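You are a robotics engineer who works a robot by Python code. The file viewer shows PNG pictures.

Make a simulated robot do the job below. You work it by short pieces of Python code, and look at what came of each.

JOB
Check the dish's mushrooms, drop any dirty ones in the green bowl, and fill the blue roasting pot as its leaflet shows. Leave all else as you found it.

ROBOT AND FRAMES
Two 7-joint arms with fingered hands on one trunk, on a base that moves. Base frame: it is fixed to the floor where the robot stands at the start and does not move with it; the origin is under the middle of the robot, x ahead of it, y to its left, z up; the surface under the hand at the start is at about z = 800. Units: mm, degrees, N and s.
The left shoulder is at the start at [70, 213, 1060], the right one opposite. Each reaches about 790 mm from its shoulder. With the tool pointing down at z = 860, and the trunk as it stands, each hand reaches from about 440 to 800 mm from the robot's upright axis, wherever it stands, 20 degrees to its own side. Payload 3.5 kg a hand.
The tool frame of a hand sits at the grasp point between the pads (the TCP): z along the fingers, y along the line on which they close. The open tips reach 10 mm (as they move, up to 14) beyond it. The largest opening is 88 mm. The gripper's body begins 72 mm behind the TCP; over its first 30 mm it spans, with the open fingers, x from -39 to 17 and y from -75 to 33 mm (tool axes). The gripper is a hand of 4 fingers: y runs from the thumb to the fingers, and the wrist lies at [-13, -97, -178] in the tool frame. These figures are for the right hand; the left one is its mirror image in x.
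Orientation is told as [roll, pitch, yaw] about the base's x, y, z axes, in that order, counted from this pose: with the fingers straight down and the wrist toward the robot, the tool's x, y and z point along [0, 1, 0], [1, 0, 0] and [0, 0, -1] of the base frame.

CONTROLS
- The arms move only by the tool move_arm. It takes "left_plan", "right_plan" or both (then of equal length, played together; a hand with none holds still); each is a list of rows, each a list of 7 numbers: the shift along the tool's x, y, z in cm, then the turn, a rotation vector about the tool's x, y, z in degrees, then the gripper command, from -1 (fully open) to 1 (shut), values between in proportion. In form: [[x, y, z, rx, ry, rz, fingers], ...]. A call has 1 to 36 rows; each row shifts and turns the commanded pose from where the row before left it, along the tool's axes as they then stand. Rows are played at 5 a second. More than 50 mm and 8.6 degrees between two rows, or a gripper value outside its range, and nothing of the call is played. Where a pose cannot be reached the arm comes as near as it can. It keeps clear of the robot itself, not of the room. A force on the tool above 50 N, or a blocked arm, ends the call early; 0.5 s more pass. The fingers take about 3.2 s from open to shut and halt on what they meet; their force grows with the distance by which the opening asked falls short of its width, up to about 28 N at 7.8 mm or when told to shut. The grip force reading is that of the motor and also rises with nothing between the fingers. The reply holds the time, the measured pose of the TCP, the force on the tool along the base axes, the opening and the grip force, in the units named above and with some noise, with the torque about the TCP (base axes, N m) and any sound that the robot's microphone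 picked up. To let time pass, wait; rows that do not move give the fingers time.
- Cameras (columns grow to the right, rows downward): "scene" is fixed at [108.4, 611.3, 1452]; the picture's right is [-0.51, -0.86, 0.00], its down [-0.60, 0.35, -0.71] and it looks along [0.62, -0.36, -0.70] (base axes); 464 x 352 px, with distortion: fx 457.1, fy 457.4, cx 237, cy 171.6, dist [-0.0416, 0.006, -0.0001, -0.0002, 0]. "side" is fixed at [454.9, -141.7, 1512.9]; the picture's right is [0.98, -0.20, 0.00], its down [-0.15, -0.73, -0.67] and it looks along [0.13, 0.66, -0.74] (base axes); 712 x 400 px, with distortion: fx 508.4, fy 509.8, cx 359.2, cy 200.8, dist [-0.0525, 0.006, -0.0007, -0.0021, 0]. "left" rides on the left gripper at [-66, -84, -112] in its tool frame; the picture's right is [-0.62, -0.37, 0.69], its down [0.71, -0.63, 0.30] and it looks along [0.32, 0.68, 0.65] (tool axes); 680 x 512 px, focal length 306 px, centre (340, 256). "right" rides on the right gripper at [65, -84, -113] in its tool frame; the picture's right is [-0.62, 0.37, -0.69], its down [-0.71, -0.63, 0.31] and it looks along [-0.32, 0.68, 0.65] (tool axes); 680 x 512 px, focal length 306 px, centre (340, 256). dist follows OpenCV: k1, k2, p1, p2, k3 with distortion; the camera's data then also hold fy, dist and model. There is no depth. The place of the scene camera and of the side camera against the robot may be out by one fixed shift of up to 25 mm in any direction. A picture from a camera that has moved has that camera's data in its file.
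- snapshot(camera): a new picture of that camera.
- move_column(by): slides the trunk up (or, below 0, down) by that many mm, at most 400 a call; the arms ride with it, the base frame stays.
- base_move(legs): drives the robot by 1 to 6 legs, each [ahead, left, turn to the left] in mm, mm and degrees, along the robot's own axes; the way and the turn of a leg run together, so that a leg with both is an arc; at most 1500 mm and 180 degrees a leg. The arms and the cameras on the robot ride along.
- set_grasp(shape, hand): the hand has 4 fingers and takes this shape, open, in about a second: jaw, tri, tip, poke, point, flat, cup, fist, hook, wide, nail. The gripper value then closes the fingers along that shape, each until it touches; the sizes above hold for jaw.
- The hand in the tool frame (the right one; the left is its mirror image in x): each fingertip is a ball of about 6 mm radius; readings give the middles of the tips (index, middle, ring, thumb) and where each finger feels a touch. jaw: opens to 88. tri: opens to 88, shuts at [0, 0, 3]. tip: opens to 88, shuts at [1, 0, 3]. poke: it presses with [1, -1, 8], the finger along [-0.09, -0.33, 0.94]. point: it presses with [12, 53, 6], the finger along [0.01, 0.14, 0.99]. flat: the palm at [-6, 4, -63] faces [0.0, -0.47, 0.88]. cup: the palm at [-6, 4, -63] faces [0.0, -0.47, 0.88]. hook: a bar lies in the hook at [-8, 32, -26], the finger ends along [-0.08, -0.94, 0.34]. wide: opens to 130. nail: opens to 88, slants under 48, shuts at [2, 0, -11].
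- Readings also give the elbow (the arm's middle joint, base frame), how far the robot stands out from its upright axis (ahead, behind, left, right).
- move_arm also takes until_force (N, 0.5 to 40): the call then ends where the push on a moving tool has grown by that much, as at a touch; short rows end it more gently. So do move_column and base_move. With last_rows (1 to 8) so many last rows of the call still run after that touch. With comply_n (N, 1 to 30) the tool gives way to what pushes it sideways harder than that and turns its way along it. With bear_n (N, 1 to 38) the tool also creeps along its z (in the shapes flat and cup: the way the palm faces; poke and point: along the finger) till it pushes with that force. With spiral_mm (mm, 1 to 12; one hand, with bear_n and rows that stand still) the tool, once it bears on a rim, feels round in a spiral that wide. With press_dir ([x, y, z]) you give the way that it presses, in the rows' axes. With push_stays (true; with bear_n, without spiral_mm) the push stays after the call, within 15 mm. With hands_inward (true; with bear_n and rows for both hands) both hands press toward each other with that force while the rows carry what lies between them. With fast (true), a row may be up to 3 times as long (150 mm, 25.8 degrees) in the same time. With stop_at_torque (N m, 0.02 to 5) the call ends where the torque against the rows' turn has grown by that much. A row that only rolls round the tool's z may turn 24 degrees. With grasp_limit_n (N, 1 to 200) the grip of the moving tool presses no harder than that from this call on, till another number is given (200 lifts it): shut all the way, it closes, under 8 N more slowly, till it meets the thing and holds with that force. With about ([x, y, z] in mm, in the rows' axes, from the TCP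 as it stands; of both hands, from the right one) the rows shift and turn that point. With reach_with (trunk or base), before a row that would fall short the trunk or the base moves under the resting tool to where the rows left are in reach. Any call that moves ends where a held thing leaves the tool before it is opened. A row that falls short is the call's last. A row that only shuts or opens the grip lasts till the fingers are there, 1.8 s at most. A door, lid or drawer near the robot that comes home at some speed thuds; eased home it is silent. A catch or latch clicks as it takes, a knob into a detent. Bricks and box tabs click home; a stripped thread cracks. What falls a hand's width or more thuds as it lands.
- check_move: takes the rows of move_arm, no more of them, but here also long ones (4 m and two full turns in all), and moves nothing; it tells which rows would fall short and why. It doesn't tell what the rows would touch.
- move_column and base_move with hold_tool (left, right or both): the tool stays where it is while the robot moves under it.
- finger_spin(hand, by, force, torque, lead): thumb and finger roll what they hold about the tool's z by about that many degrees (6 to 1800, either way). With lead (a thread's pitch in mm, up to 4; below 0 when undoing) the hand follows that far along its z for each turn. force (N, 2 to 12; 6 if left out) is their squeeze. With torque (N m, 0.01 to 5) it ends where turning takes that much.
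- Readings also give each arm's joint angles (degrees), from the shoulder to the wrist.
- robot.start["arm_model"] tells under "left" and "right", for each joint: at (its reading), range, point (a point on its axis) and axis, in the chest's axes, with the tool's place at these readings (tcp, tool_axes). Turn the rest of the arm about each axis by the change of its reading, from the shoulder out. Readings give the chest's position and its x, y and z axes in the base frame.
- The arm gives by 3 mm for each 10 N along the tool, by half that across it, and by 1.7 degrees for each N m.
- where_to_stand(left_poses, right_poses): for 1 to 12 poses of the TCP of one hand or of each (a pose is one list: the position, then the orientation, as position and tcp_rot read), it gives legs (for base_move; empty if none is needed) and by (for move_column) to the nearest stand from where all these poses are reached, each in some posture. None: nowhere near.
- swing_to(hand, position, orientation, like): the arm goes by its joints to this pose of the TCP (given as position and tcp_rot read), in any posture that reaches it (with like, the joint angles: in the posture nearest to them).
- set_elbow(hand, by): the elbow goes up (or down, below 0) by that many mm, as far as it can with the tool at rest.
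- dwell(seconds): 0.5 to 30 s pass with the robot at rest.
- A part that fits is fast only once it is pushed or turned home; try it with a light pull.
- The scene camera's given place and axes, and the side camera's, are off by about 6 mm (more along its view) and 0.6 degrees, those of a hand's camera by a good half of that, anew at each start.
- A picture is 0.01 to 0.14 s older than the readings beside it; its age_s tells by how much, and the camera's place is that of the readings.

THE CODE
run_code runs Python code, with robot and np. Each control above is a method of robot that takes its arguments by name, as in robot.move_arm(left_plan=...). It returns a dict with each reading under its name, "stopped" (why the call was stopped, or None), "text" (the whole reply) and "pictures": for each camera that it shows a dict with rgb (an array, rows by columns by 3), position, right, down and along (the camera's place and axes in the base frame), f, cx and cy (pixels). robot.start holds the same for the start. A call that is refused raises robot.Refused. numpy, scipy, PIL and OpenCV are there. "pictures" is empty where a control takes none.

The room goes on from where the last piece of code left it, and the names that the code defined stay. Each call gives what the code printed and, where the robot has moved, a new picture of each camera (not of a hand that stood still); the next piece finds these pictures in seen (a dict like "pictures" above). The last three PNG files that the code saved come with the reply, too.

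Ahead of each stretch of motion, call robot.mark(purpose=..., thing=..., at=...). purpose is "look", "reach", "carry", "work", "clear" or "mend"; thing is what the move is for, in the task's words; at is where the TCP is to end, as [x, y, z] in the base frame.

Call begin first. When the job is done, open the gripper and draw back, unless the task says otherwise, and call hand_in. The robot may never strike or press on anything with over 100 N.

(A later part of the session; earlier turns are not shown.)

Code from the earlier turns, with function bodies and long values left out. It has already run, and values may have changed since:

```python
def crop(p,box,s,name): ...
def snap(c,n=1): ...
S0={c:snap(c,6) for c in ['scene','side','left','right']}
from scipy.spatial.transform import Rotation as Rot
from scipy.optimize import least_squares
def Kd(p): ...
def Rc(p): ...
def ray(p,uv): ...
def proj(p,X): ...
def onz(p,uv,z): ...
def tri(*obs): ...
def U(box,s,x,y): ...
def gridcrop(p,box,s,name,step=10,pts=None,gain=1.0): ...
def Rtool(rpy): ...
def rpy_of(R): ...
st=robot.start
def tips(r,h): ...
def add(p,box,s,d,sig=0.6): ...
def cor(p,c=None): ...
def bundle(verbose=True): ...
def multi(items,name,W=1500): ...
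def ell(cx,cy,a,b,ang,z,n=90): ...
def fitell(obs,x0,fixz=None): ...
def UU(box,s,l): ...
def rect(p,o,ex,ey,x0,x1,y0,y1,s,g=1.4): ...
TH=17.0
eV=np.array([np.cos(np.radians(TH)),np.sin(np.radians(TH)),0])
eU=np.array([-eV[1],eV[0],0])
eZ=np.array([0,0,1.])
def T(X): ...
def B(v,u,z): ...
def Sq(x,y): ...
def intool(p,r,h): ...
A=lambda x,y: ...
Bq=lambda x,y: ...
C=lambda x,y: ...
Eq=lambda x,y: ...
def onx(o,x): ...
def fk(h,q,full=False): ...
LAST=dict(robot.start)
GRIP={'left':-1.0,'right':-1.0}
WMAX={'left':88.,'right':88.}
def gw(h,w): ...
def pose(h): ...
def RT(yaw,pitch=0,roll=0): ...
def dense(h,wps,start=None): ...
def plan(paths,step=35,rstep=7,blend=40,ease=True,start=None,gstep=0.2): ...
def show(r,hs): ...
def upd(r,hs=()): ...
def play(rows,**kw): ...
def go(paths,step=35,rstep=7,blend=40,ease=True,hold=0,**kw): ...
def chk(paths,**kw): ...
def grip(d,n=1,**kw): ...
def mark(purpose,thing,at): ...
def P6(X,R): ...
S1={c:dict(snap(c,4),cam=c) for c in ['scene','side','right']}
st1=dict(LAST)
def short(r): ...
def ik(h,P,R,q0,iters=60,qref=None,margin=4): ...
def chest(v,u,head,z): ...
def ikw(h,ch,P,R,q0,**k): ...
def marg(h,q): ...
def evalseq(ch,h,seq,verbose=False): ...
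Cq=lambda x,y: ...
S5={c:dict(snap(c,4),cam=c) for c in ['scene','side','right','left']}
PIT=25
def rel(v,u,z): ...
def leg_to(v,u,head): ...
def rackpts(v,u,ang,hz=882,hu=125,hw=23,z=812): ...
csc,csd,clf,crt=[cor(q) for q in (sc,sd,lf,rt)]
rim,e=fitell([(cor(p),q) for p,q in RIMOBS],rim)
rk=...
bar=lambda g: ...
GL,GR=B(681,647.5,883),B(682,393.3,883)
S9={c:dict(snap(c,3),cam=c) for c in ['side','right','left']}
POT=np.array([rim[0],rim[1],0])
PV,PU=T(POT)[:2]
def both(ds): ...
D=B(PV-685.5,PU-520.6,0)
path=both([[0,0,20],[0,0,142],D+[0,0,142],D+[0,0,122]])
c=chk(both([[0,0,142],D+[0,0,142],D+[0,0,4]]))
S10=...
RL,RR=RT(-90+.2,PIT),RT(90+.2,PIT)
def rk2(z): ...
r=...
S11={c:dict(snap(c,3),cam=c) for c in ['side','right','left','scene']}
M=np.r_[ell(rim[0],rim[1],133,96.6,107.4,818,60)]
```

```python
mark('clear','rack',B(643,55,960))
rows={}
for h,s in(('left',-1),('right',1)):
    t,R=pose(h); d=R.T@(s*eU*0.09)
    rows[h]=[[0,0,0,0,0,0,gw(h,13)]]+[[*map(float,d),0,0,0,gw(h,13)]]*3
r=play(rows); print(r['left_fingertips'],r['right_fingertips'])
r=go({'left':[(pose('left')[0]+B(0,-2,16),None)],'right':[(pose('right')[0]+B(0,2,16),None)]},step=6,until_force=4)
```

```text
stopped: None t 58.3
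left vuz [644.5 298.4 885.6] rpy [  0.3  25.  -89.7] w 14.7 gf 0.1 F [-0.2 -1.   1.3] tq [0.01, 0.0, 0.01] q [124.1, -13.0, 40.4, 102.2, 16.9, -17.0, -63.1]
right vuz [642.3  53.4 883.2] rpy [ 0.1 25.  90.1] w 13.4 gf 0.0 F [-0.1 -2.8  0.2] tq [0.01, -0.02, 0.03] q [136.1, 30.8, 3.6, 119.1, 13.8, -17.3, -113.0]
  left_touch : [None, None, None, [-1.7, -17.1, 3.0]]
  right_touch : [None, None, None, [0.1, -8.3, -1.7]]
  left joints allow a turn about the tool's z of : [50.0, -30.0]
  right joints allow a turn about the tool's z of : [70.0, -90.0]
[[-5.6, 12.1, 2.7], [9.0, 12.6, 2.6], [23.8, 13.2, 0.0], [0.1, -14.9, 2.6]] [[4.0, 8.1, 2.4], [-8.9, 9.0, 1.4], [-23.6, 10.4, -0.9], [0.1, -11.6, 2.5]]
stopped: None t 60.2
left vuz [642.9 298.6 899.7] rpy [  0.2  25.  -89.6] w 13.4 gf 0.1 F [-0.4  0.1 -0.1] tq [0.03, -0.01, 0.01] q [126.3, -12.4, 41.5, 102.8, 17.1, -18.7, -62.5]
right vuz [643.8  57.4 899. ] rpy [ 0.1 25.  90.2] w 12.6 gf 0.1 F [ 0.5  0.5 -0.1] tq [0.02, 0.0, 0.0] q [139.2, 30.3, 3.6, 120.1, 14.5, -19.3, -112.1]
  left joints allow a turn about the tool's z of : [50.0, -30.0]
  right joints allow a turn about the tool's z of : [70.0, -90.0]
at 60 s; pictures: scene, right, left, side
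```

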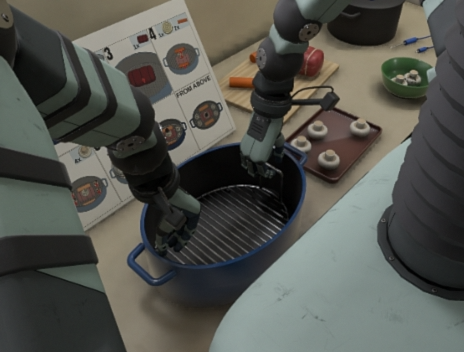

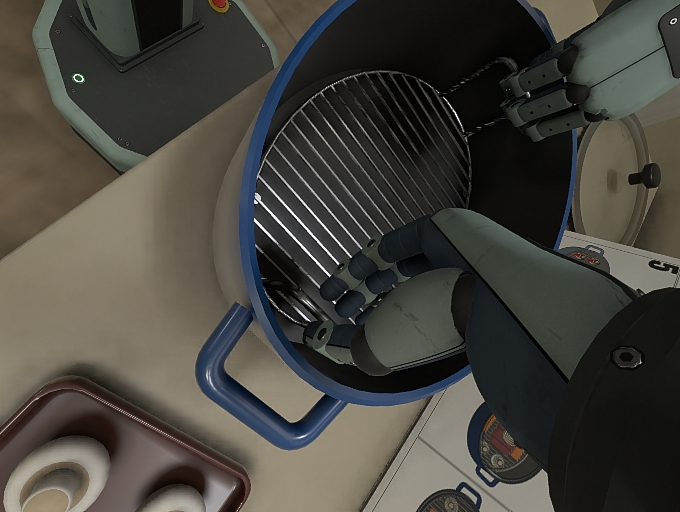

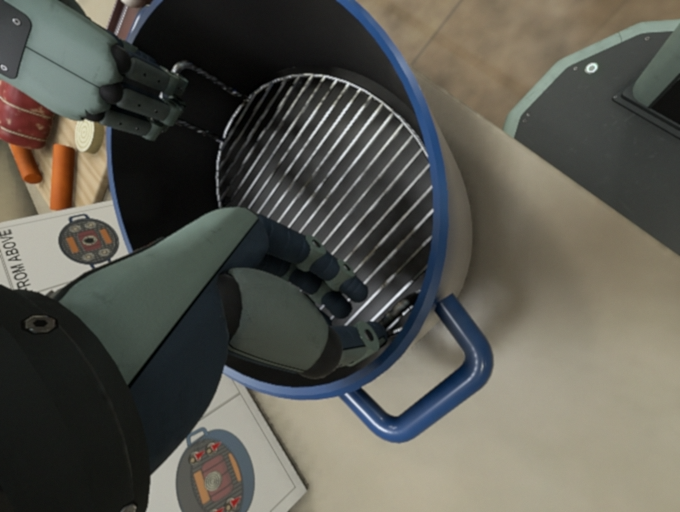

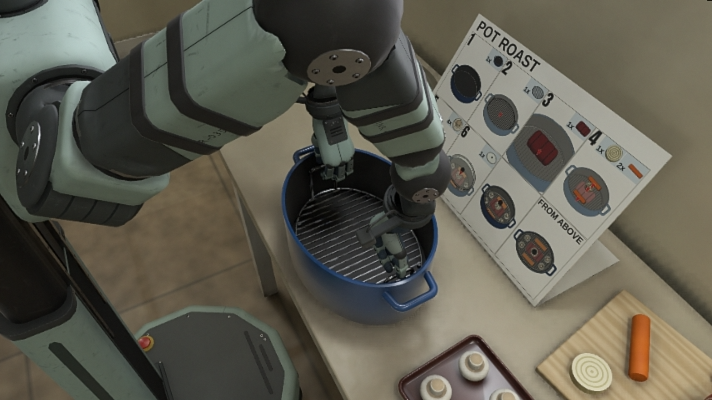

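```python
from scipy.spatial import ConvexHull
S12={c:dict(snap(c,3),cam=c) for c in ['side','right','left','scene']}; st12=dict(LAST)
def sq(v,u,ang,a,b,c,zc,n1=4,n2=3,N=24):
    th,ph=np.meshgrid(np.linspace(-np.pi/2,np.pi/2,N),np.linspace(0,2*np.pi,2*N,endpoint=False))
    d=np.stack([np.sin(th).ravel(),(np.cos(th)*np.cos(ph)).ravel(),(np.cos(th)*np.sin(ph)).ravel()],1)
    k=(np.abs(d[:,0])**n1+(np.abs(d[:,1])**n2+np.abs(d[:,2])**n2)**(n1/n2))**(-1/n1); d=d*k[:,None]*[a,b,c]
    an=np.radians(ang); e1=np.cos(an)*eV+np.sin(an)*eU; e2=np.cross(eZ,e1)
    return B(v,u,zc)+d@np.array([e1,e2,eZ])
def cyl(v,u,ang,L,rad,zc):
    an=np.radians(ang); e1=np.cos(an)*eV+np.sin(an)*eU; e2=np.cross(eZ,e1); t=np.linspace(0,2*np.pi,32,endpoint=False)
    return np.concatenate([B(v,u,zc)+s*L/2*e1+rad*(np.outer(np.cos(t),e2)+np.outer(np.sin(t),eZ)) for s in(-1,1)])
def silres(X,obs):
    r=[]
    for p,uvs in obs:
        H=ConvexHull(proj(p,X)).equations
        r+=[float((H[:,:2]@uv+H[:,2]).max()) for uv in uvs]
    return np.array(r)
def hull(p,X):
    q=proj(p,X); return q[ConvexHull(q).vertices]
R5=cor(S5['right'])
obs=[(R5,UU((0,0),5,[(920,158),(862,197),(795,360),(735,530),(718,620),(760,705),(900,785),(1020,814),(1110,745),(1150,640),(1185,400),(1150,300),(1020,195)])),
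     (csc,UU((215,25),5.5,[(1062-750,165),(1080-750,113),(1125-750,83),(1225-750,104),(1325-750,135),(1349-750,175),(1335-750,240),(1285-750,281),(1170-750,250),(1080-750,220)])),
     (crt,UU((270,120),5,[(462,410),(500,378),(545,359),(600,385),(635,425),(460,490)]))]
s=least_squares(lambda x:np.r_[silres(sq(*x),obs),(x[6]-x[5]-811)/1.5],[880,-350,10,62,36,28,839,4,3]); ROAST=s.x; print('roast',ROAST,np.sqrt(np.mean(s.fun**2)))
obs=[(R5,UU((0,0),5,[(180,20),(215,110),(320,166),(387,120),(360,30)])),(csd,UU((560,300),6,[(932-500,790-650),(912-500,1090-650),(975-500,1138-650),(1030-500,1100-650),(1041-500,790-650),(985-500,735-650)])),
     (csc,UU((215,25),5.5,[(830-750,312),(940-750,290),(1056-750,320),(940-750,345)])),(cor(S1['right']),UU((0,100),3.2,[(1073,75),(1110,40),(1138,55),(1176,290),(1140,318),(1103,290)]))]
s=least_squares(lambda x:silres(cyl(*x),obs),[922,-195,38,100,13,824]); C1=s.x; print('c1',C1,np.sqrt(np.mean(s.fun**2)))
obs=[(R5,UU((0,0),5,[(851,170),(873,120),(903,96),(970,155),(1200,368),(1263,433),(1240,472),(1212,499)])),
     (csc,UU((215,25),5.5,[(943-750,175),(962-750,205),(1020-750,124),(1040-750,167),(1085-750,92)])),(crt,UU((270,120),5,[(441,310),(455,285),(478,277),(530,325),(480,352)])),(cor(S1['right']),UU((0,100),3.2,[(1284,293),(1325,265),(1360,308),(1305,332)]))]
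s=least_squares(lambda x:np.r_[silres(cyl(*x),obs),(x[3:]-C1[3:])/1.5],[990,-335,88,100,13,824]); C2=s.x; print('c2',C2,np.sqrt(np.mean(s.fun**2)))
L10=cor(S10['left'])
multi([(L10,(50,90,200,235),5,np.concatenate([hull(L10,X) for X in(sq(*ROAST),cyl(*C1),cyl(*C2))])),(csc,(215,25,345,125),5.5,np.concatenate([hull(csc,X) for X in(sq(*ROAST),cyl(*C1),cyl(*C2))])),(S12['side'],(265,120,455,320),3.6,proj(csd,ell(*rim))),(S12['scene'],(120,110,330,300),3.7,proj(csc,ell(*rim)))],'a.png')
print('wall',T(onz(R5,U((0,0),5,1450,540),801)),T(onz(R5,U((0,0),5,860,0),801)))
```

```text
roast [ 885.9 -334.5   12.1   61.    36.1   32.4  845.8    7.6    2.9] 0.6175756081444943
c1 [ 918.8 -190.2   39.4   97.2   12.3  825.8] 0.49200973629315964
c2 [ 985.1 -328.5   87.7   98.9   12.3  826.8] 0.5906774961127373
wall [1069.8 -448.1  801. ] [1071.6 -249.7  801. ]
at 60 s; pictures: a.png
```

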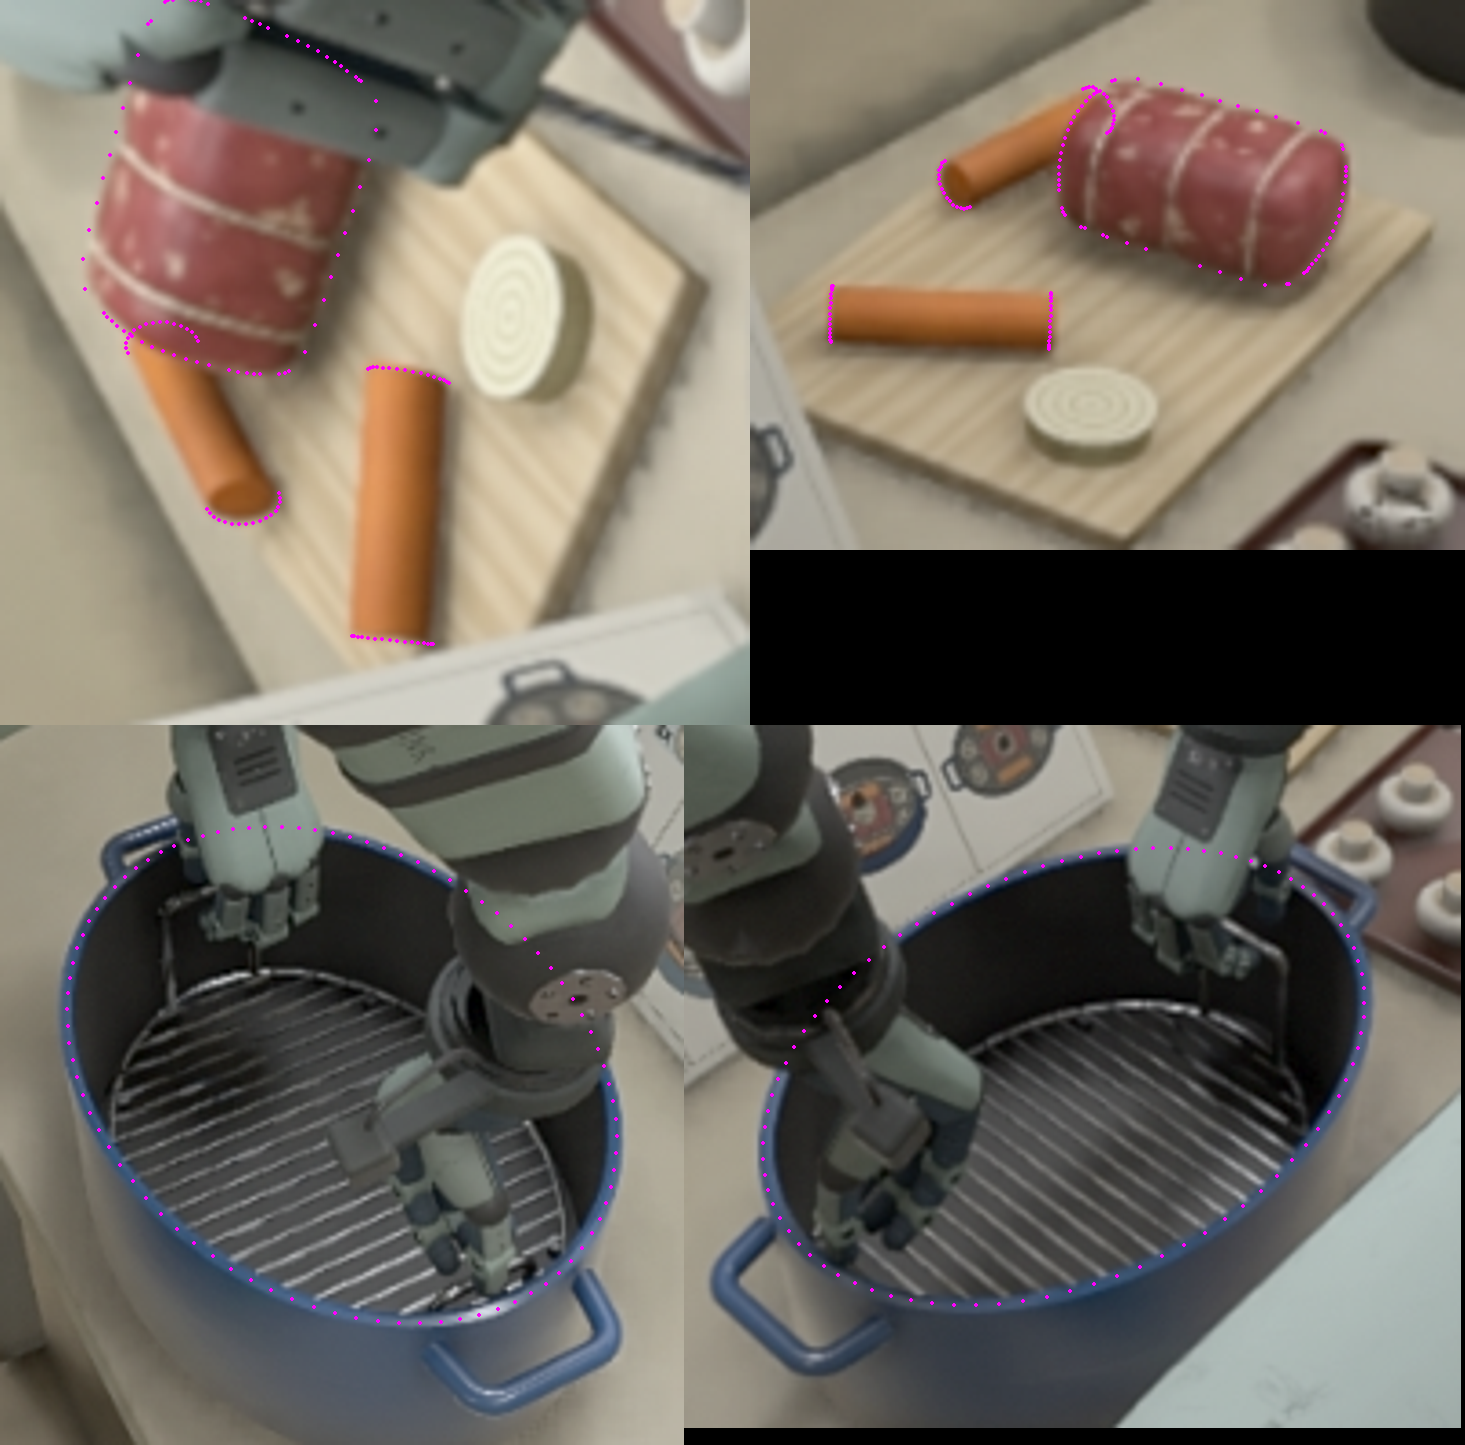

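```python
from scipy.optimize import brentq
FING=[((8,26.6,-65),(36.6,21.5,12.6),4.6,3),((-11,30,-68),(41,24,14.5),-9,3),((-30,24,-70),(38.5,23,13.5),-23,0)]
def chain(base,Ls,tip,sgn,k=0.7):
    base=np.array(base,float);tip=np.array(tip,float); d=tip-base; D=np.linalg.norm(d); e1=d/D
    e2=np.array([0,1.,0])*sgn; e2-=e1*(e2@e1); e2/=np.linalg.norm(e2)
    def pts(a):
        an=np.array([0,-a,-a*(1+k)]); return np.cumsum(np.array(Ls)*np.exp(1j*an))
    a=0 if D>=sum(Ls) else brentq(lambda a:abs(pts(a)[-1])-D,0,1.8)
    z=pts(a); z=z*D/z[-1]
    return [base]+[base+e1*c.real+e2*c.imag for c in z]
def handmodel(w,h='right',wring=None):
    S=[]
    def seg(a,b,r0,r1,n=5):
        for t in np.linspace(0,1,n): S.append([*(np.array(a)*(1-t)+np.array(b)*t),r0*(1-t)+r1*t])
    dz=-max(0,w-88)*0.32
    for i,(b,Ls,x,z) in enumerate(FING):
        c=chain(b,Ls,(x,(wring if (i==2 and wring is not None) else w)/2+6,z+dz),1)
        seg(c[0],c[1],8.5,7.5);seg(c[1],c[2],7.5,6.5);seg(c[2],c[3],6.5,6,3)
    c=chain((4,-22,-80),(38,28.5,19),(0,-w/2-6,2+dz),-1,0.6); m=(c[0]+c[1])/2
    seg(c[0],m,12,13);seg(m,c[1],13,9.5);seg(c[1],c[2],8,7.5);seg(c[2],c[3],7.5,6.5,4)
    for x in(2,-11,-25): seg((x,18,-76),(x,-42,-108),14,16,6)
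    seg((-13,-52,-122),(-13,-64,-134),36,38,2); S.append([-13,-97,-178,42]); S.append([68,-92,-122,21])
    S=np.array(S)
    if h=='left': S[:,0]*=-1
    return S
def place(S,P,R): return np.c_[P+S[:,:3]@R.T,S[:,3]]
HM=np.r_[place(handmodel(13,'left'),*pose('left')),place(handmodel(12,'right'),*pose('right'))][:,:3]
multi([(S12['side'],(290,90,450,290),4.5,proj(csd,HM),1.8),(S12['scene'],(120,70,330,270),3.7,proj(csc,HM),1.8),(S1['scene'],(300,20,400,110),6,proj(csc,place(handmodel(42),np.array(st1['right_position']),Rtool(st1['right_tcp_rot']))[:,:3])),(S0['side'],(20,60,220,170),4.4,proj(csd,place(handmodel(88,'left'),np.array(st['left_position']),Rtool(st['left_tcp_rot']))[:,:3]))],'a.png')
from scipy.spatial import cKDTree
tt=np.linspace(0,2*np.pi,900); WALL=cKDTree(np.c_[104.5*np.cos(tt),145.3*np.sin(tt)])
RPT=T(sq(0,0,90,62,35.8,32,852,6,2.9,N=90)); RTREE=cKDTree(RPT)
HP=[]
for s in(-1,1):
    HP+=[(v,s*127,889) for v in np.linspace(-24,24,25)]+[(v,s*128,z) for v in(-24,24) for z in np.linspace(820,889,30)]
HTREE=cKDTree(np.array(HP))
def clear(S,roast=True,onion=True):
    X=T(S[:,:3])-[PV,PU,0]; r=S[:,3]; out={}
    d,_=WALL.query(X[:,:2]); ins=(X[:,0]/104.5)**2+(X[:,1]/145.3)**2<1; up=np.maximum(X[:,2]-912,0)
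    dw=np.where(ins,np.hypot(d,up),np.where(up>0,np.hypot(np.maximum(d-7,0),up),-d)); out['wall']=(dw-r).min()
    out['handle']=(HTREE.query(X)[0]-3-r).min()
    if roast:
        ins=np.abs(X[:,1]/62)**6+(np.abs(X[:,0]/35.8)**2.9+np.abs((X[:,2]-852)/32)**2.9)**(6/2.9)<1
        out['roast']=(RTREE.query(X)[0]*np.where(ins,-1,1)-r).min()
    if onion: out['onion']=(np.hypot(np.maximum(np.hypot(X[:,0],X[:,1])-28.5,0),np.maximum(np.abs(X[:,2]-891)-7,0))-r).min()
    return {k:round(float(v),1) for k,v in out.items()}
H28=handmodel(28)
for du,dv in[(98,31),(98,-31),(-98,31),(-98,-31)]:
    print('mushroom',du,dv)
    for yaw in range(-60,181,20):
        best=[]
        for pit in(-10,-5,0,5,10):
            for rol in(-10,-5,0,5,10):
                R=RT(yaw,pit,rol); P=B(PV+dv,PU+du,835)-20*R[:,2]+1.5*R[:,0]; c=clear(place(H28,P,R)); best.append((min(c.values()),pit,rol,c))
        b0=[b for b in best if b[1]==0 and b[2]==0][0]; b=max(best,key=lambda x:x[0])
        if b[0]>1: print('  ',yaw,b0[0],b)
Hc=handmodel(108,wring=100)
for dv in(-70,-68,64,68):
    for yaw in(90,):
        best=[]
        for rol in range(-20,21,4):
            R=RT(yaw,0,rol); P=B(PV+dv,PU,832.5)+2*R[:,0]; c=clear(place(Hc,P,R)); best.append((min(c.values()),rol,c))
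        print('carrot',dv,yaw,max(best,key=lambda x:x[0]))
print('roast',clear(place(handmodel(90),B(PV,PU+6,853),RT(0)),False,False))
```

```text
mushroom 98 31
   -40 -4.0 (2.5, 10, 0, {'wall': 8.8, 'handle': 2.5, 'roast': 3.6, 'onion': 31.9})
   -20 4.5 (9.9, 5, 10, {'wall': 10.4, 'handle': 14.9, 'roast': 9.9, 'onion': 31.7})
   0 -0.3 (12.2, -10, 10, {'wall': 12.2, 'handle': 23.9, 'roast': 17.8, 'onion': 31.8})
   20 -6.7 (3.8, -10, 10, {'wall': 3.8, 'handle': 21.4, 'roast': 11.6, 'onion': 30.0})
   180 -6.1 (3.9, 10, -10, {'wall': 17.7, 'handle': 3.9, 'roast': 13.5, 'onion': 39.3})
mushroom 98 -31
   0 -0.4 (5.7, 10, 0, {'wall': 8.4, 'handle': 10.3, 'roast': 5.7, 'onion': 35.6})
   20 0.9 (10.2, -5, 10, {'wall': 12.1, 'handle': 10.2, 'roast': 10.5, 'onion': 31.8})
   40 -5.6 (4.8, -10, 10, {'wall': 21.9, 'handle': 4.8, 'roast': 21.8, 'onion': 31.2})
mushroom -98 31
   20 -9.7 (3.8, -10, -10, {'wall': 3.8, 'handle': 15.8, 'roast': 21.8, 'onion': 46.3})
   40 -3.4 (6.7, 0, -10, {'wall': 6.7, 'handle': 8.2, 'roast': 13.1, 'onion': 38.2})
   60 -6.4 (3.7, 10, -5, {'wall': 11.2, 'handle': 3.7, 'roast': 4.5, 'onion': 30.5})
   180 -0.4 (5.7, 10, 0, {'wall': 8.4, 'handle': 10.3, 'roast': 5.7, 'onion': 35.6})
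mushroom -98 -31
   0 -6.1 (3.9, 10, -10, {'wall': 17.7, 'handle': 3.9, 'roast': 13.5, 'onion': 39.3})
   20 -2.2 (8.5, 10, 0, {'wall': 8.5, 'handle': 8.5, 'roast': 9.3, 'onion': 39.5})
   40 -5.9 (3.7, 10, 10, {'wall': 3.7, 'handle': 11.7, 'roast': 5.6, 'onion': 37.6})
   140 -4.0 (2.5, 10, 0, {'wall': 8.8, 'handle': 2.5, 'roast': 3.6, 'onion': 31.9})
   160 4.5 (9.9, 5, 10, {'wall': 10.4, 'handle': 14.9, 'roast': 9.9, 'onion': 31.7})
   180 -0.3 (12.2, -10, 10, {'wall': 12.2, 'handle': 23.9, 'roast': 17.8, 'onion': 31.8})
carrot -70 90 (8.7, -4, {'wall': 8.8, 'handle': 65.4, 'roast': 8.7, 'onion': 15.4})
carrot -68 90 (6.7, -4, {'wall': 10.8, 'handle': 64.4, 'roast': 6.7, 'onion': 13.7})
carrot 64 90 (6.1, -12, {'wall': 6.6, 'handle': 35.9, 'roast': 6.1, 'onion': 6.2})
carrot 68 90 (3.6, -16, {'wall': 3.6, 'handle': 31.0, 'roast': 6.7, 'onion': 4.0})
roast {'wall': 42.0, 'handle': 95.4}
at 60 s; pictures: a.png
```

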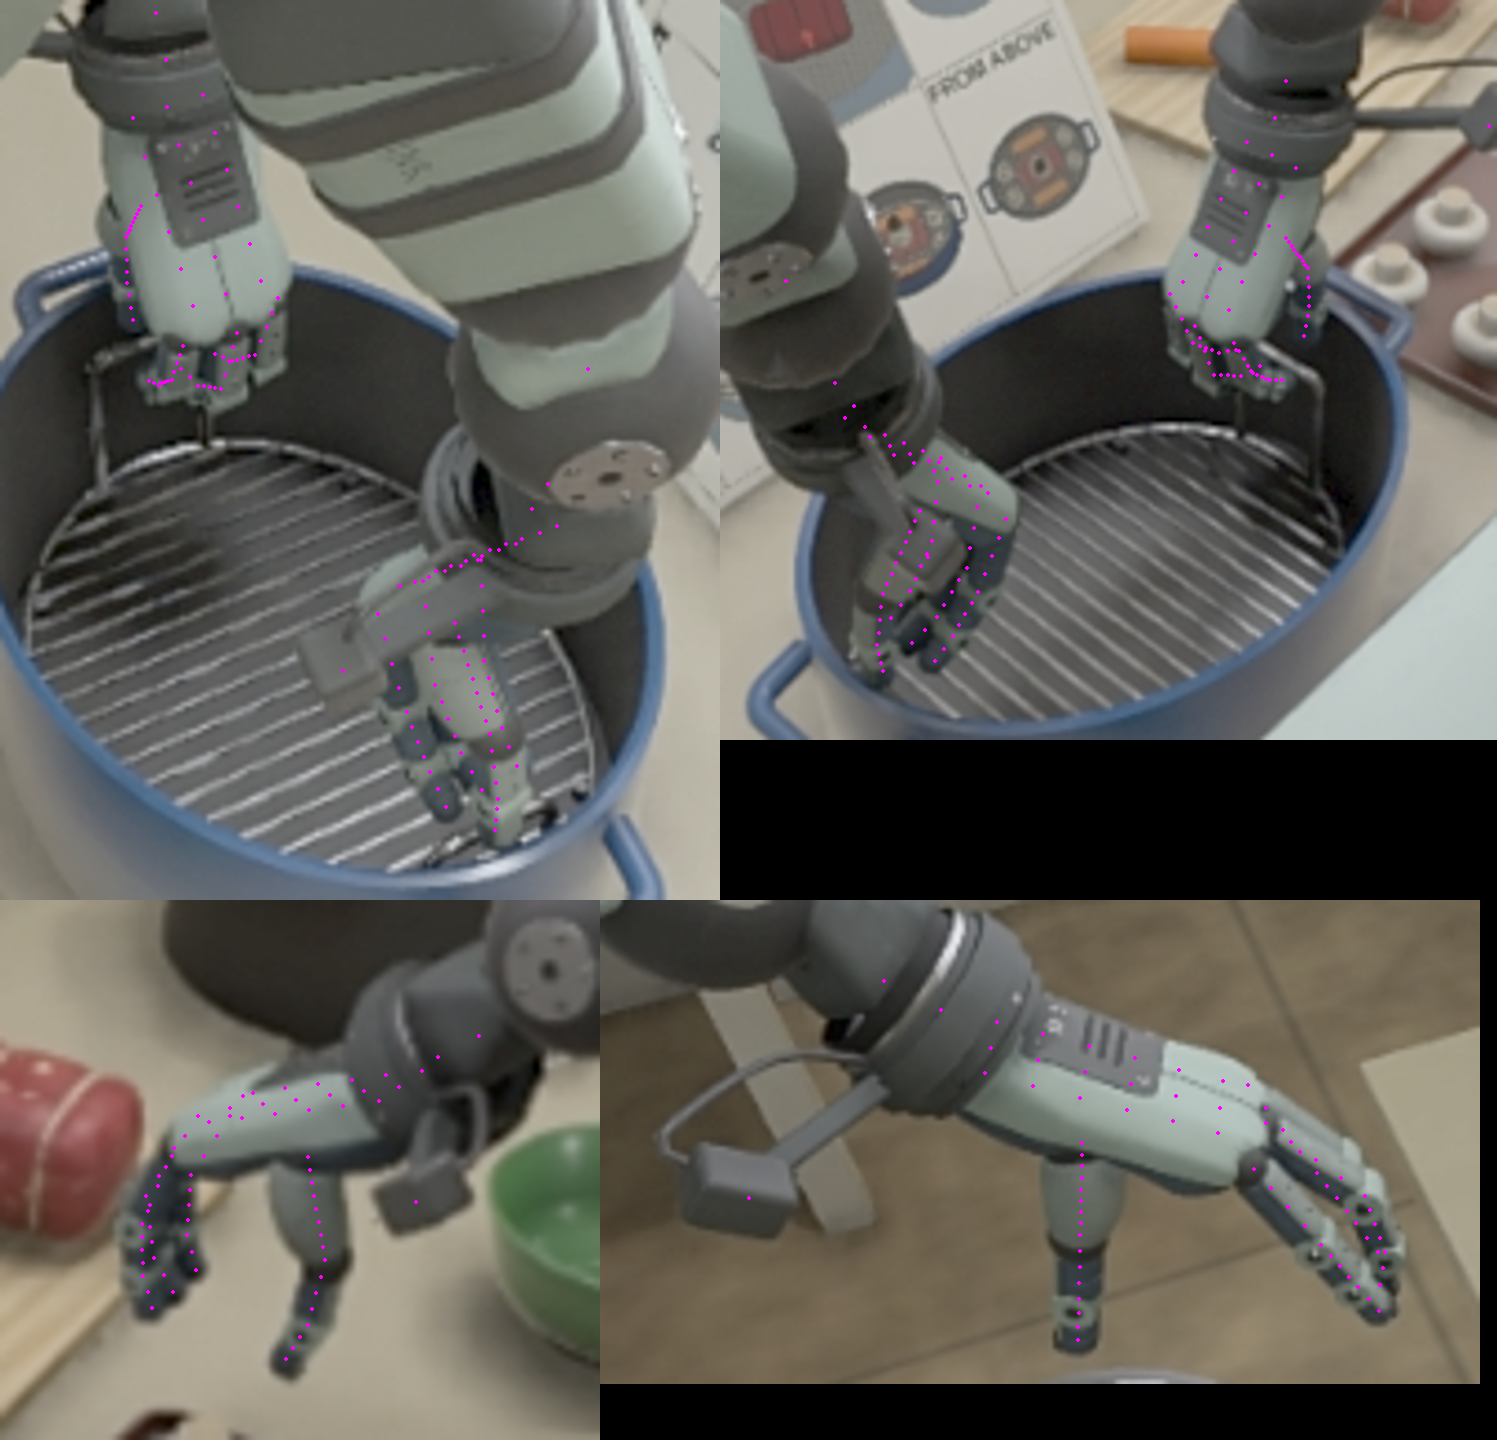

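```python
import time
seqs={'roast':[(B(886,-334,848),RT(-78)),(B(886,-334,960),RT(-78)),(B(PV,PU,985),RT(0)),(B(PV,PU,853),RT(0))],
'c1':[(B(919,-190,828),RT(39.4)),(B(PV+65,PU,960),RT(90,0,-12)),(B(PV+65,PU,833),RT(90,0,-12))],
'c2':[(B(985,-328,828),RT(88,0,-15)),(B(PV-70,PU,960),RT(90,0,-4)),(B(PV-70,PU,833),RT(90,0,-4))],
'm':[(B(620,-97,840),RT(0)),(B(629,-228,840),RT(-10)),(B(620,-97,970),RT(0)),(B(PV+31,PU+98,970),RT(-10,0,8)),(B(PV+31,PU+98,855),RT(-10,0,8)),(B(PV-31,PU+98,855),RT(15,0,5))]}
t0=time.time();res=[]
for v in (260,300,340):
  for u in (-200,-130,-60):
    for hd in (0,15,30):
      for z in (1110,1182):
        ch=chest(v,u,hd,z); m=[round(float(evalseq(ch,'right',s)),1) for s in seqs.values()]; res.append((min(m),v,u,hd,z,m))
res.sort(reverse=True); print(time.time()-t0)
for x in res[:14]: print(x)
print('without mushrooms')
for x in sorted(res,key=lambda x:-min(x[5][:3]))[:8]: print(x)
ch=chest(*res[0][1:5])
for s in seqs.values(): evalseq(ch,'right',s,True)
```

```text
5.834112644195557
(-42.3, 260, -130, 30, 1182, [-7.0, 29.7, 22.1, -42.3])
(-42.9, 260, -60, 15, 1182, [-13.5, 22.6, -30.1, -42.9])
(-68.2, 340, -60, 15, 1182, [-32.9, 22.4, 11.9, -68.2])
(-73.3, 260, -130, 30, 1110, [-20.7, 32.3, 24.2, -73.3])
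(-74.1, 300, -200, 30, 1110, [-37.4, 19.4, 12.9, -74.1])
(-76.3, 260, -200, 30, 1182, [-29.8, 17.5, 14.2, -76.3])
(-78.1, 300, -200, 30, 1182, [-36.9, 17.7, 11.8, -78.1])
(-80.5, 340, -200, 30, 1110, [-45.1, 17.9, 9.4, -80.5])
(-80.8, 300, -60, 15, 1110, [-23.0, 24.7, 17.2, -80.8])
(-82.7, 300, -60, 30, 1182, [-2.5, 30.7, 17.3, -82.7])
(-93.6, 340, -200, 30, 1182, [-45.6, 16.8, 8.5, -93.6])
(-94.8, 260, -130, 15, 1110, [-39.0, 12.6, 10.7, -94.8])
(-97.8, 260, -60, 15, 1110, [-30.4, 24.7, -12.0, -97.8])
(-98.4, 260, -200, 30, 1110, [-31.5, 19.7, 15.4, -98.4])
without mushrooms
(-106.3, 260, -60, 30, 1110, [4.0, 37.1, 20.5, -106.3])
(-109.9, 260, -60, 30, 1182, [4.0, 37.0, 5.0, -109.9])
(-143.8, 300, -60, 30, 1110, [1.5, 30.8, 17.2, -143.8])
(-82.7, 300, -60, 30, 1182, [-2.5, 30.7, 17.3, -82.7])
(-42.3, 260, -130, 30, 1182, [-7.0, 29.7, 22.1, -42.3])
(-130.1, 340, -60, 30, 1110, [-9.2, 25.3, 15.0, -130.1])
(-133.8, 340, -60, 30, 1182, [-13.5, 25.3, 15.3, -133.8])
(-101.9, 300, -130, 30, 1110, [-15.4, 31.2, 21.3, -101.9])
right [ 886. -334.  848.] [111.9  28.1   9.   83.8  57.4 -11.8  63.7] 0.0 0.0 elbow [ 713.3 -271.9 1253.7]
right [ 886. -334.  960.] [131.2  20.4  -3.4  92.9  53.8 -23.4  61.8] 0.0 0.0 elbow [ 674.3 -259.6 1342.1]
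right [645.6 176.5 985. ] [118.5 -19.   64.7  79.7  80.   -2.7  34.3] 6.3 3.2 elbow [ 576.3  -56.1 1301.1]
right [645.6 176.5 853. ] [ 93.5 -19.   63.7  69.9  80.   19.4  30.8] 7.0 4.0 elbow [ 600.1  -42.3 1186.4]
right [ 919. -190.  828.] [107.9  56.5  30.   88.4  11.3   3.9 -66.2] 0.0 0.0 elbow [ 695.6 -401.4 1211.9]
right [710.6 176.5 960. ] [114.5   9.2  54.5  91.5  28.2   1.8 -66.8] 0.0 0.0 elbow [ 676.2 -165.3 1289.5]
right [710.6 176.5 833. ] [ 96.2   6.7  50.9  82.7  20.4  10.8 -76.6] 0.0 0.0 elbow [ 688.2 -144.8 1196.4]
right [ 985. -328.  828.] [  86.5   56.7   29.1   39.9  -20.7  -50.5 -103.9] 0.0 0.0 elbow [ 694.2 -402.7 1146. ]
right [575.6 176.5 960. ] [123.5  -0.9  53.7 107.1  23.7   7.5 -42.5] 0.0 0.0 elbow [ 632.9 -130.7 1330.7]
right [575.6 176.5 833. ] [ 98.1  -0.2  53.2  98.   23.9  20.8 -59.3] 0.0 0.0 elbow [ 668.8 -114.  1207.1]
right [620. -97. 840.] [109.2 -16.4  35.5 138.9  72.6  30.   91.2] 0.0 0.0 elbow [ 610.3  -60.8 1252. ]
right [ 629. -228.  840.] [ 97.    2.2  24.8 140.   80.   39.6  94. ] 40.6 5.8 elbow [ 681.9 -133.1 1192.5]
right [620. -97. 970.] [131.9   6.9  62.  140.   80.   -4.7  64.5] 31.6 7.8 elbow [ 629.3 -176.5 1370. ]
right [676.6 274.5 970. ] [ 99.1 -19.   80.3  53.8  80.   22.1  21.7] 24.7 12.1 elbow [ 595.6  -42.2 1220.8]
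right [676.6 274.5 855. ] [ 51.8 -19.  117.6  53.2  -1.1  91.3 -80.9] 18.2 2.6 elbow [ 557.3  -67.1 1025.8]
right [614.6 274.5 855. ] [ 48.9 -19.  116.4  60.9  10.2  87.7 -89.9] 0.2 0.0 elbow [ 549.7  -71.2 1014.4]
at 60 s; pictures: none, as the robot has not moved
```

```python
seqs={'roast':[(B(886,-334,848),RT(-78)),(B(886,-334,960),RT(-78)),(B(PV,PU,985),RT(0)),(B(PV,PU,853),RT(0))],
'c1':[(B(919,-190,828),RT(39.4)),(B(PV+65,PU,960),RT(90,0,-12)),(B(PV+65,PU,833),RT(90,0,-12))],
'c2':[(B(985,-328,828),RT(88,0,-20)),(B(PV-70,PU,960),RT(90,0,-4)),(B(PV-70,PU,833),RT(90,0,-4))],
'mp':[(B(620,-97,840),RT(0)),(B(629,-228,840),RT(-10)),(B(620,-97,970),RT(0))],
'md':[(B(PV+31,PU+98,970),RT(-10,0,8)),(B(PV+31,PU+98,855),RT(-10,0,8)),(B(PV-31,PU+98,855),RT(15,0,5))]}
lidseq=[(B(933,567,850),RT(-15)),(B(900,567,1000),RT(-15)),(B(PV,PU,1000),RT(-15)),(B(PV,PU,955),RT(-15))]
t0=time.time();res=[]
for v in (180,220,260,300,340):
  for u in (-80,-20,40,100,180,260,340):
    for hd in (-15,0,15,30,45):
      for z in (1110,1182):
        ch=chest(v,u,hd,z); m=[round(float(evalseq(ch,'right',s)),1) for s in seqs.values()]+[round(float(evalseq(ch,'left',lidseq)),1)]; res.append((min(m),v,u,hd,z,m))
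res.sort(reverse=True); print(time.time()-t0)
for x in res[:5]: print(x)
print('food')
for x in sorted(res,key=lambda x:-min(x[5][:5]))[:5]: print(x)
print('board')
for x in sorted(res,key=lambda x:-min(x[5][:3]))[:12]: print(x)
print('mush+lid')
for x in sorted(res,key=lambda x:-min(x[5][3:]))[:12]: print(x)
print('mush')
for x in sorted(res,key=lambda x:-min(x[5][3:5]))[:6]: print(x)
```

```text
40.59951090812683
(-64.0, 300, 100, 0, 1110, [0.1, 31.5, -64.0, -56.5, -20.6, -59.7])
(-74.4, 340, 40, 0, 1110, [-26.4, 24.3, 3.5, -74.4, -49.3, -67.8])
(-78.7, 340, 40, 0, 1182, [-27.1, 22.6, -21.4, -78.7, -51.2, -64.0])
(-81.0, 340, 100, 0, 1110, [-10.5, 23.4, -22.1, -81.0, -29.3, -79.3])
(-82.5, 260, 100, 15, 1110, [10.6, 25.8, -61.7, -70.8, 4.0, -82.5])
food
(-169.3, 260, -20, 15, 1182, [-4.4, 28.4, -36.3, -47.5, -26.9, -169.3])
(-214.3, 220, -80, 30, 1182, [4.8, 37.6, -21.2, -49.5, -10.3, -214.3])
(-234.5, 220, -80, 15, 1110, [-13.5, 20.2, -37.3, -37.4, -52.8, -234.5])
(-388.2, 180, -80, 45, 1110, [20.2, 41.4, -21.8, -55.1, 12.2, -388.2])
(-198.1, 260, -80, 15, 1110, [-20.5, 21.5, 16.3, -51.6, -55.3, -198.1])
board
(-285.9, 220, -80, 45, 1110, [16.6, 33.9, 11.8, -160.3, 9.4, -285.9])
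(-339.2, 260, -80, 45, 1182, [10.7, 26.6, 11.8, -164.8, 5.7, -339.2])
(-273.8, 300, -80, 45, 1110, [8.2, 21.0, 9.4, -185.4, 4.0, -273.8])
(-221.9, 260, -20, 30, 1110, [7.6, 29.7, 11.9, -171.0, 3.6, -221.9])
(-311.5, 300, -80, 45, 1182, [5.9, 20.7, 9.5, -106.9, 4.0, -311.5])
(-290.9, 220, -80, 30, 1110, [5.3, 41.0, 8.2, -94.1, -12.5, -290.9])
(-322.6, 260, -80, 45, 1110, [12.6, 27.0, 4.9, -170.3, 6.2, -322.6])
(-183.9, 260, -80, 30, 1110, [4.0, 41.1, 25.0, -102.6, -34.4, -183.9])
(-184.3, 300, -20, 30, 1110, [4.0, 23.1, 8.4, -177.2, -4.7, -184.3])
(-243.5, 340, -80, 45, 1110, [4.0, 15.9, 7.3, -205.1, -0.6, -243.5])
(-270.3, 340, -80, 45, 1182, [4.0, 15.8, 7.9, -120.5, -2.5, -270.3])
(-277.7, 260, -80, 30, 1182, [4.0, 37.6, 25.0, -61.7, -15.1, -277.7])
mush+lid
(-290.8, 220, 340, -15, 1110, [-183.2, -165.4, -290.8, 27.2, 21.1, 15.7])
(-306.3, 180, 340, -15, 1110, [-229.4, -211.1, -306.3, 34.7, 21.5, 15.2])
(-367.5, 180, 340, -15, 1182, [-253.6, -225.3, -367.5, 40.1, 21.3, 14.2])
(-332.7, 220, 340, -15, 1182, [-123.5, -152.5, -332.7, 32.2, 21.2, 13.3])
(-274.4, 260, 340, -15, 1110, [-128.1, -117.7, -274.4, 18.9, 12.5, 14.3])
(-306.0, 260, 340, -15, 1182, [-175.2, -141.3, -306.0, 25.0, 18.8, 10.1])
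(-328.6, 180, 260, -15, 1182, [-177.4, -192.1, -328.6, 30.3, 9.3, 13.6])
(-291.1, 220, 260, -15, 1182, [-164.2, -169.3, -291.1, 21.6, 9.0, 18.7])
(-285.6, 180, 260, -15, 1110, [-175.5, -170.8, -285.6, 31.4, 8.7, 15.7])
(-267.6, 220, 260, -15, 1110, [-128.1, -119.2, -267.6, 22.5, 8.4, 17.3])
(-257.5, 260, 260, -15, 1182, [-116.0, -73.2, -257.5, 13.3, 7.2, 12.8])
(-235.1, 260, 260, -15, 1110, [-88.9, -66.9, -235.1, 14.1, 6.9, 13.4])
mush
(-337.5, 180, 340, 0, 1182, [-162.7, -187.4, -337.5, 22.0, 21.9, -28.9])
(-306.3, 180, 340, -15, 1110, [-229.4, -211.1, -306.3, 34.7, 21.5, 15.2])
(-367.5, 180, 340, -15, 1182, [-253.6, -225.3, -367.5, 40.1, 21.3, 14.2])
(-332.7, 220, 340, -15, 1182, [-123.5, -152.5, -332.7, 32.2, 21.2, 13.3])
(-290.8, 220, 340, -15, 1110, [-183.2, -165.4, -290.8, 27.2, 21.1, 15.7])
(-291.3, 180, 260, 0, 1182, [-151.9, -149.8, -291.3, 20.0, 20.1, -61.9])
at 60 s; pictures: none, as the robot has not moved
```

```python
res=[]
for v in (200,220,240,260):
  for u in (-120,-90,-60,-30):
    for hd in (30,35,40,45,50):
      for z in (1070,1110,1150):
        ch=chest(v,u,hd,z); m=[round(float(evalseq(ch,'right',seqs[k])),1) for k in('roast','c1','c2')]; res.append((min(m),v,u,hd,z,m))
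res.sort(reverse=True)
for x in res[:12]: print(x)
print([x for x in res if x[3]<=40][:6])
ST=(220,-90,42,1110)
ch=chest(*ST)
for k in('roast','c1','c2'): evalseq(ch,'right',seqs[k],True)
def as_if(ST):
    "maps a pose wanted at stand ST to the same pose against the robot as it stands now"
    c1=chest(*ST); x,y,h=LAST['robot x, y, heading']; c0=(np.array([x,y,LAST['chest position'][2]]),Rot.from_euler('z',h,degrees=True).as_matrix())
    return lambda P,R,*a:(c0[0]+c0[1]@c1[1].T@(P-c1[0]),c0[1]@c1[1].T@R,*a)
m=as_if(ST); PRE=m(B(886,-334,945),RT(-78),88); print(T(PRE[0]),rpy_of(PRE[1])-[0,0,TH],LAST['chest position'])
out={'left':[(B(643,296,950),RL,13),(B(645,520,1050),RT(-45,12),50),(B(648,742,1070),RT(0),88)],
     'right':[(B(644,58,950),RR,13),(B(690,-130,1000),RT(-15,8),50),PRE]}
c=chk(out,rstep=8.2)
c=chk({'right':out['right']+[m(*seqs['roast'][0])]},rstep=8.5,step=48)
```

```text
(16.9, 220, -90, 45, 1070, [16.9, 27.6, 19.0])
(16.7, 200, -120, 50, 1070, [16.7, 26.7, 21.6])
(16.5, 220, -120, 50, 1070, [16.5, 25.4, 17.6])
(15.8, 240, -120, 50, 1070, [15.8, 24.6, 19.0])
(15.7, 220, -90, 45, 1110, [15.7, 35.7, 15.8])
(15.5, 200, -120, 50, 1110, [17.7, 35.9, 15.5])
(14.8, 220, -90, 45, 1150, [14.8, 34.9, 15.5])
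(14.6, 200, -120, 45, 1110, [14.6, 43.1, 19.8])
(14.3, 240, -60, 40, 1070, [14.3, 28.8, 15.2])
(14.3, 220, -120, 50, 1150, [16.0, 36.0, 14.3])
(14.2, 260, -120, 50, 1070, [14.2, 24.2, 17.5])
(14.2, 200, -90, 50, 1070, [14.7, 25.3, 14.2])
[(14.3, 240, -60, 40, 1070, [14.3, 28.8, 15.2]), (13.0, 220, -90, 40, 1070, [13.0, 34.9, 17.2]), (12.8, 240, -60, 40, 1110, [12.8, 31.2, 13.7]), (12.7, 200, -90, 40, 1070, [14.5, 39.5, 12.7]), (12.4, 220, -60, 35, 1070, [12.4, 39.7, 13.3]), (12.0, 220, -90, 40, 1110, [12.0, 40.2, 21.7])]
right [ 886. -334.  848.] [133.5  43.2 -13.4  87.   55.  -13.4  52.2] 0.0 0.0 elbow [ 680.  -243.3 1234.5]
right [ 886. -334.  960.] [145.8  27.6 -30.2  90.9  46.3 -28.9  50.3] 0.0 0.0 elbow [ 635.5 -206.2 1306.8]
right [645.6 176.5 985. ] [144.5  -7.8  43.  102.8  60.9 -20.5  45.1] 0.0 0.0 elbow [ 511.9  -36.6 1334. ]
right [645.6 176.5 853. ] [122.7  -9.5  41.7 101.1  63.9  -2.3  53. ] 0.0 0.0 elbow [ 557.1   15.5 1248.1]
right [ 919. -190.  828.] [124.7  90.2  44.7  87.7  42.6  -0.1 -89.8] 0.0 0.0 elbow [ 631.8 -405.1 1103.6]
right [710.6 176.5 960. ] [123.7  38.4  59.2 105.6  42.4  -0.5 -72.1] 0.0 0.0 elbow [ 681.9 -183.4 1234.9]
right [710.6 176.5 833. ] [107.5  37.1  53.4 103.6  28.9  12.4 -79.6] 0.0 0.0 elbow [ 701.1 -160.6 1168.7]
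right [ 985. -328.  828.] [ 106.5   76.8   19.3   38.6  -11.3  -59.6 -116.5] 0.0 0.0 elbow [ 665.  -361.6 1105.3]
right [575.6 176.5 960. ] [151.    9.4  27.7 123.9   4.2   0.8 -35.8] 0.0 0.0 elbow [ 559.2 -120.7 1354.5]
right [575.6 176.5 833. ] [125.   12.4  30.8 120.7   8.5  20.  -47.5] 0.0 0.0 elbow [ 634.2  -71.7 1257.4]
[ 591.2 -285.  1017.3] [   0.     0.  -120.5] [153.0, 409.0, 1182.3]
29 left hand would fall short: row 26, 27, 28, 29 (row 26: joint 1, 5 at its end (1 is at the shoulder); short by 3.0 mm and 0.0 degrees; another posture of the arm reaches the last pose; with reach_with the robot looks for a place from which the rows are in reach)
left fingertips at the last pose, as now bent (base frame): [[417.0, 900.0, 1066.0], [413.0, 913.0, 1066.0], [410.0, 927.0, 1069.0], [392.0, 898.0, 1066.0]]
right fingertips at the last pose, as now bent (base frame): [[649.0, -114.0, 1015.0], [635.0, -110.0, 1015.0], [622.0, -107.0, 1018.0], [650.0, -88.0, 1015.0]]
30 every row is in reach
right fingertips at the last pose, as now bent (base frame): [[649.0, -113.0, 918.0], [636.0, -110.0, 918.0], [622.0, -107.0, 921.0], [650.0, -88.0, 918.0]]
at 60 s; pictures: scene, side
```

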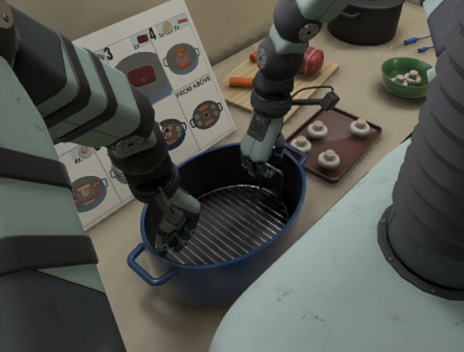

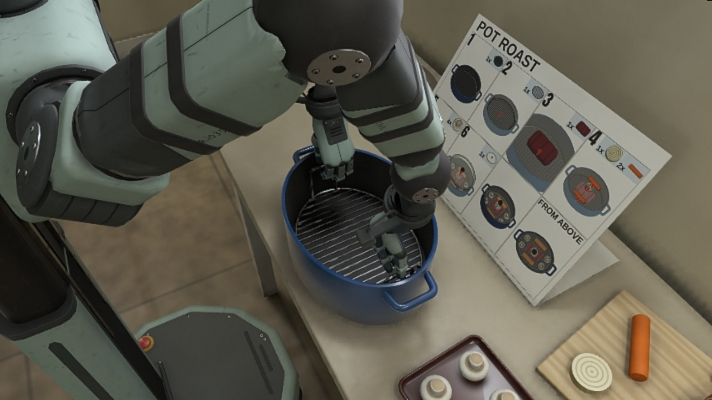

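```python
out['left']=[(B(643,296,950),RL,13),(B(655,520,1010),RT(-58,12),50),(B(665,720,1030),RT(-20),88)]
c=chk(out,rstep=8.2,step=[18,35,35],blend=25)
if 'every row' in c['text']:
    mark('reach','roast',B(886,-334,945))
    r=go(out,rstep=8.2,step=[18,35,35],blend=25)
    assert not short(r)
    S13={c:dict(snap(c,4),cam=c) for c in ['side','right','left','scene']}; st13=dict(LAST)
    lg=leg_to(*ST[:3]); print(lg)
    r=upd(robot.base_move(legs=[lg]),['left','right']); print(T([*r['robot x, y, heading'][:2],0]),r['robot x, y, heading'],r['stands out'])
    r=upd(robot.set_grasp(shape='wide',hand='right'),['right']); WMAX['right']=130.; GRIP['right']=-1.0; print(r['right_fingertips'])
    S14={c:dict(snap(c,4),cam=c) for c in ['side','right','left','scene']}; st14=dict(LAST)
    multi([(S13['left'],(0,0,680,512),1.1),(S13['right'],(0,0,680,512),1.1),(S13['side'],(260,120,460,330),3.5),(S13['scene'],(120,120,330,320),3.5)],'a.png')
```

```text
30 every row is in reach
left fingertips at the last pose, as now bent (base frame): [[438.0, 879.0, 1026.0], [439.0, 893.0, 1026.0], [441.0, 907.0, 1029.0], [414.0, 885.0, 1026.0]]
right fingertips at the last pose, as now bent (base frame): [[649.0, -114.0, 1016.0], [636.0, -110.0, 1016.0], [622.0, -107.0, 1019.0], [650.0, -88.0, 1016.0]]
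stopped: None t 67.4
left vuz [ 668.   721.1 1028.3] rpy [ -0.2   0.2 -20.4] w 83.2 gf 0.0 F [-0.1 -0.5 -0.9] tq [-0.01, -0.01, 0.0] q [161.3, 95.6, 44.5, 121.4, 78.2, -3.2, -79.8]
right vuz [ 590.1 -286.  1018.4] rpy [   0.2   -0.3 -120.6] w 81.9 gf 0.1 F [0.2 0.6 0. ] tq [0.0, 0.0, -0.01] q [143.8, 27.1, -33.4, 91.8, 40.8, -28.2, 53.5]
  left joints allow a turn about the tool's z of : [170.0, -270.0]
  right joints allow a turn about the tool's z of : [90.0, -220.0]
[-200.5988125519327, -399.81503465403785, 42.5]
stopped: None t 71.2
left vuz [ 266.7  465.  1028.7] rpy [-0.3 -0.2 22.1] w 83.2 gf 0.0 F [ 0.1 -0.   0.2] tq [0.01, -0.01, 0.0] q [161.4, 96.0, 44.7, 121.5, 78.2, -2.9, -79.9]
right vuz [ 889.3 -330.5 1019.3] rpy [  0.3  -0.2 -78. ] w 81.9 gf 0.1 F [-0.1 -0.5 -0.5] tq [-0.02, 0.05, -0.01] q [143.8, 27.1, -33.4, 91.8, 40.8, -28.2, 53.5]
[222.3 -82.8   0. ] [236.8, -14.2, 59.5] [470.0, 265.0, 574.0, 687.0]
stopped: None t 72.1
right vuz [ 889.3 -330.3 1019.5] rpy [  0.3  -0.2 -78. ] w 128.7 gf 0.0 F [0.3 0.1 0.3] tq [0.04, 0.02, 0.0] q [143.8, 27.1, -33.4, 91.8, 40.8, -28.2, 53.5]
[[5.1, 68.4, -10.3], [-8.5, 70.3, -10.2], [-22.9, 67.9, -10.8], [-0.6, -69.4, -11.3]]
at 72 s; pictures: scene, right, left, side, a.png
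```

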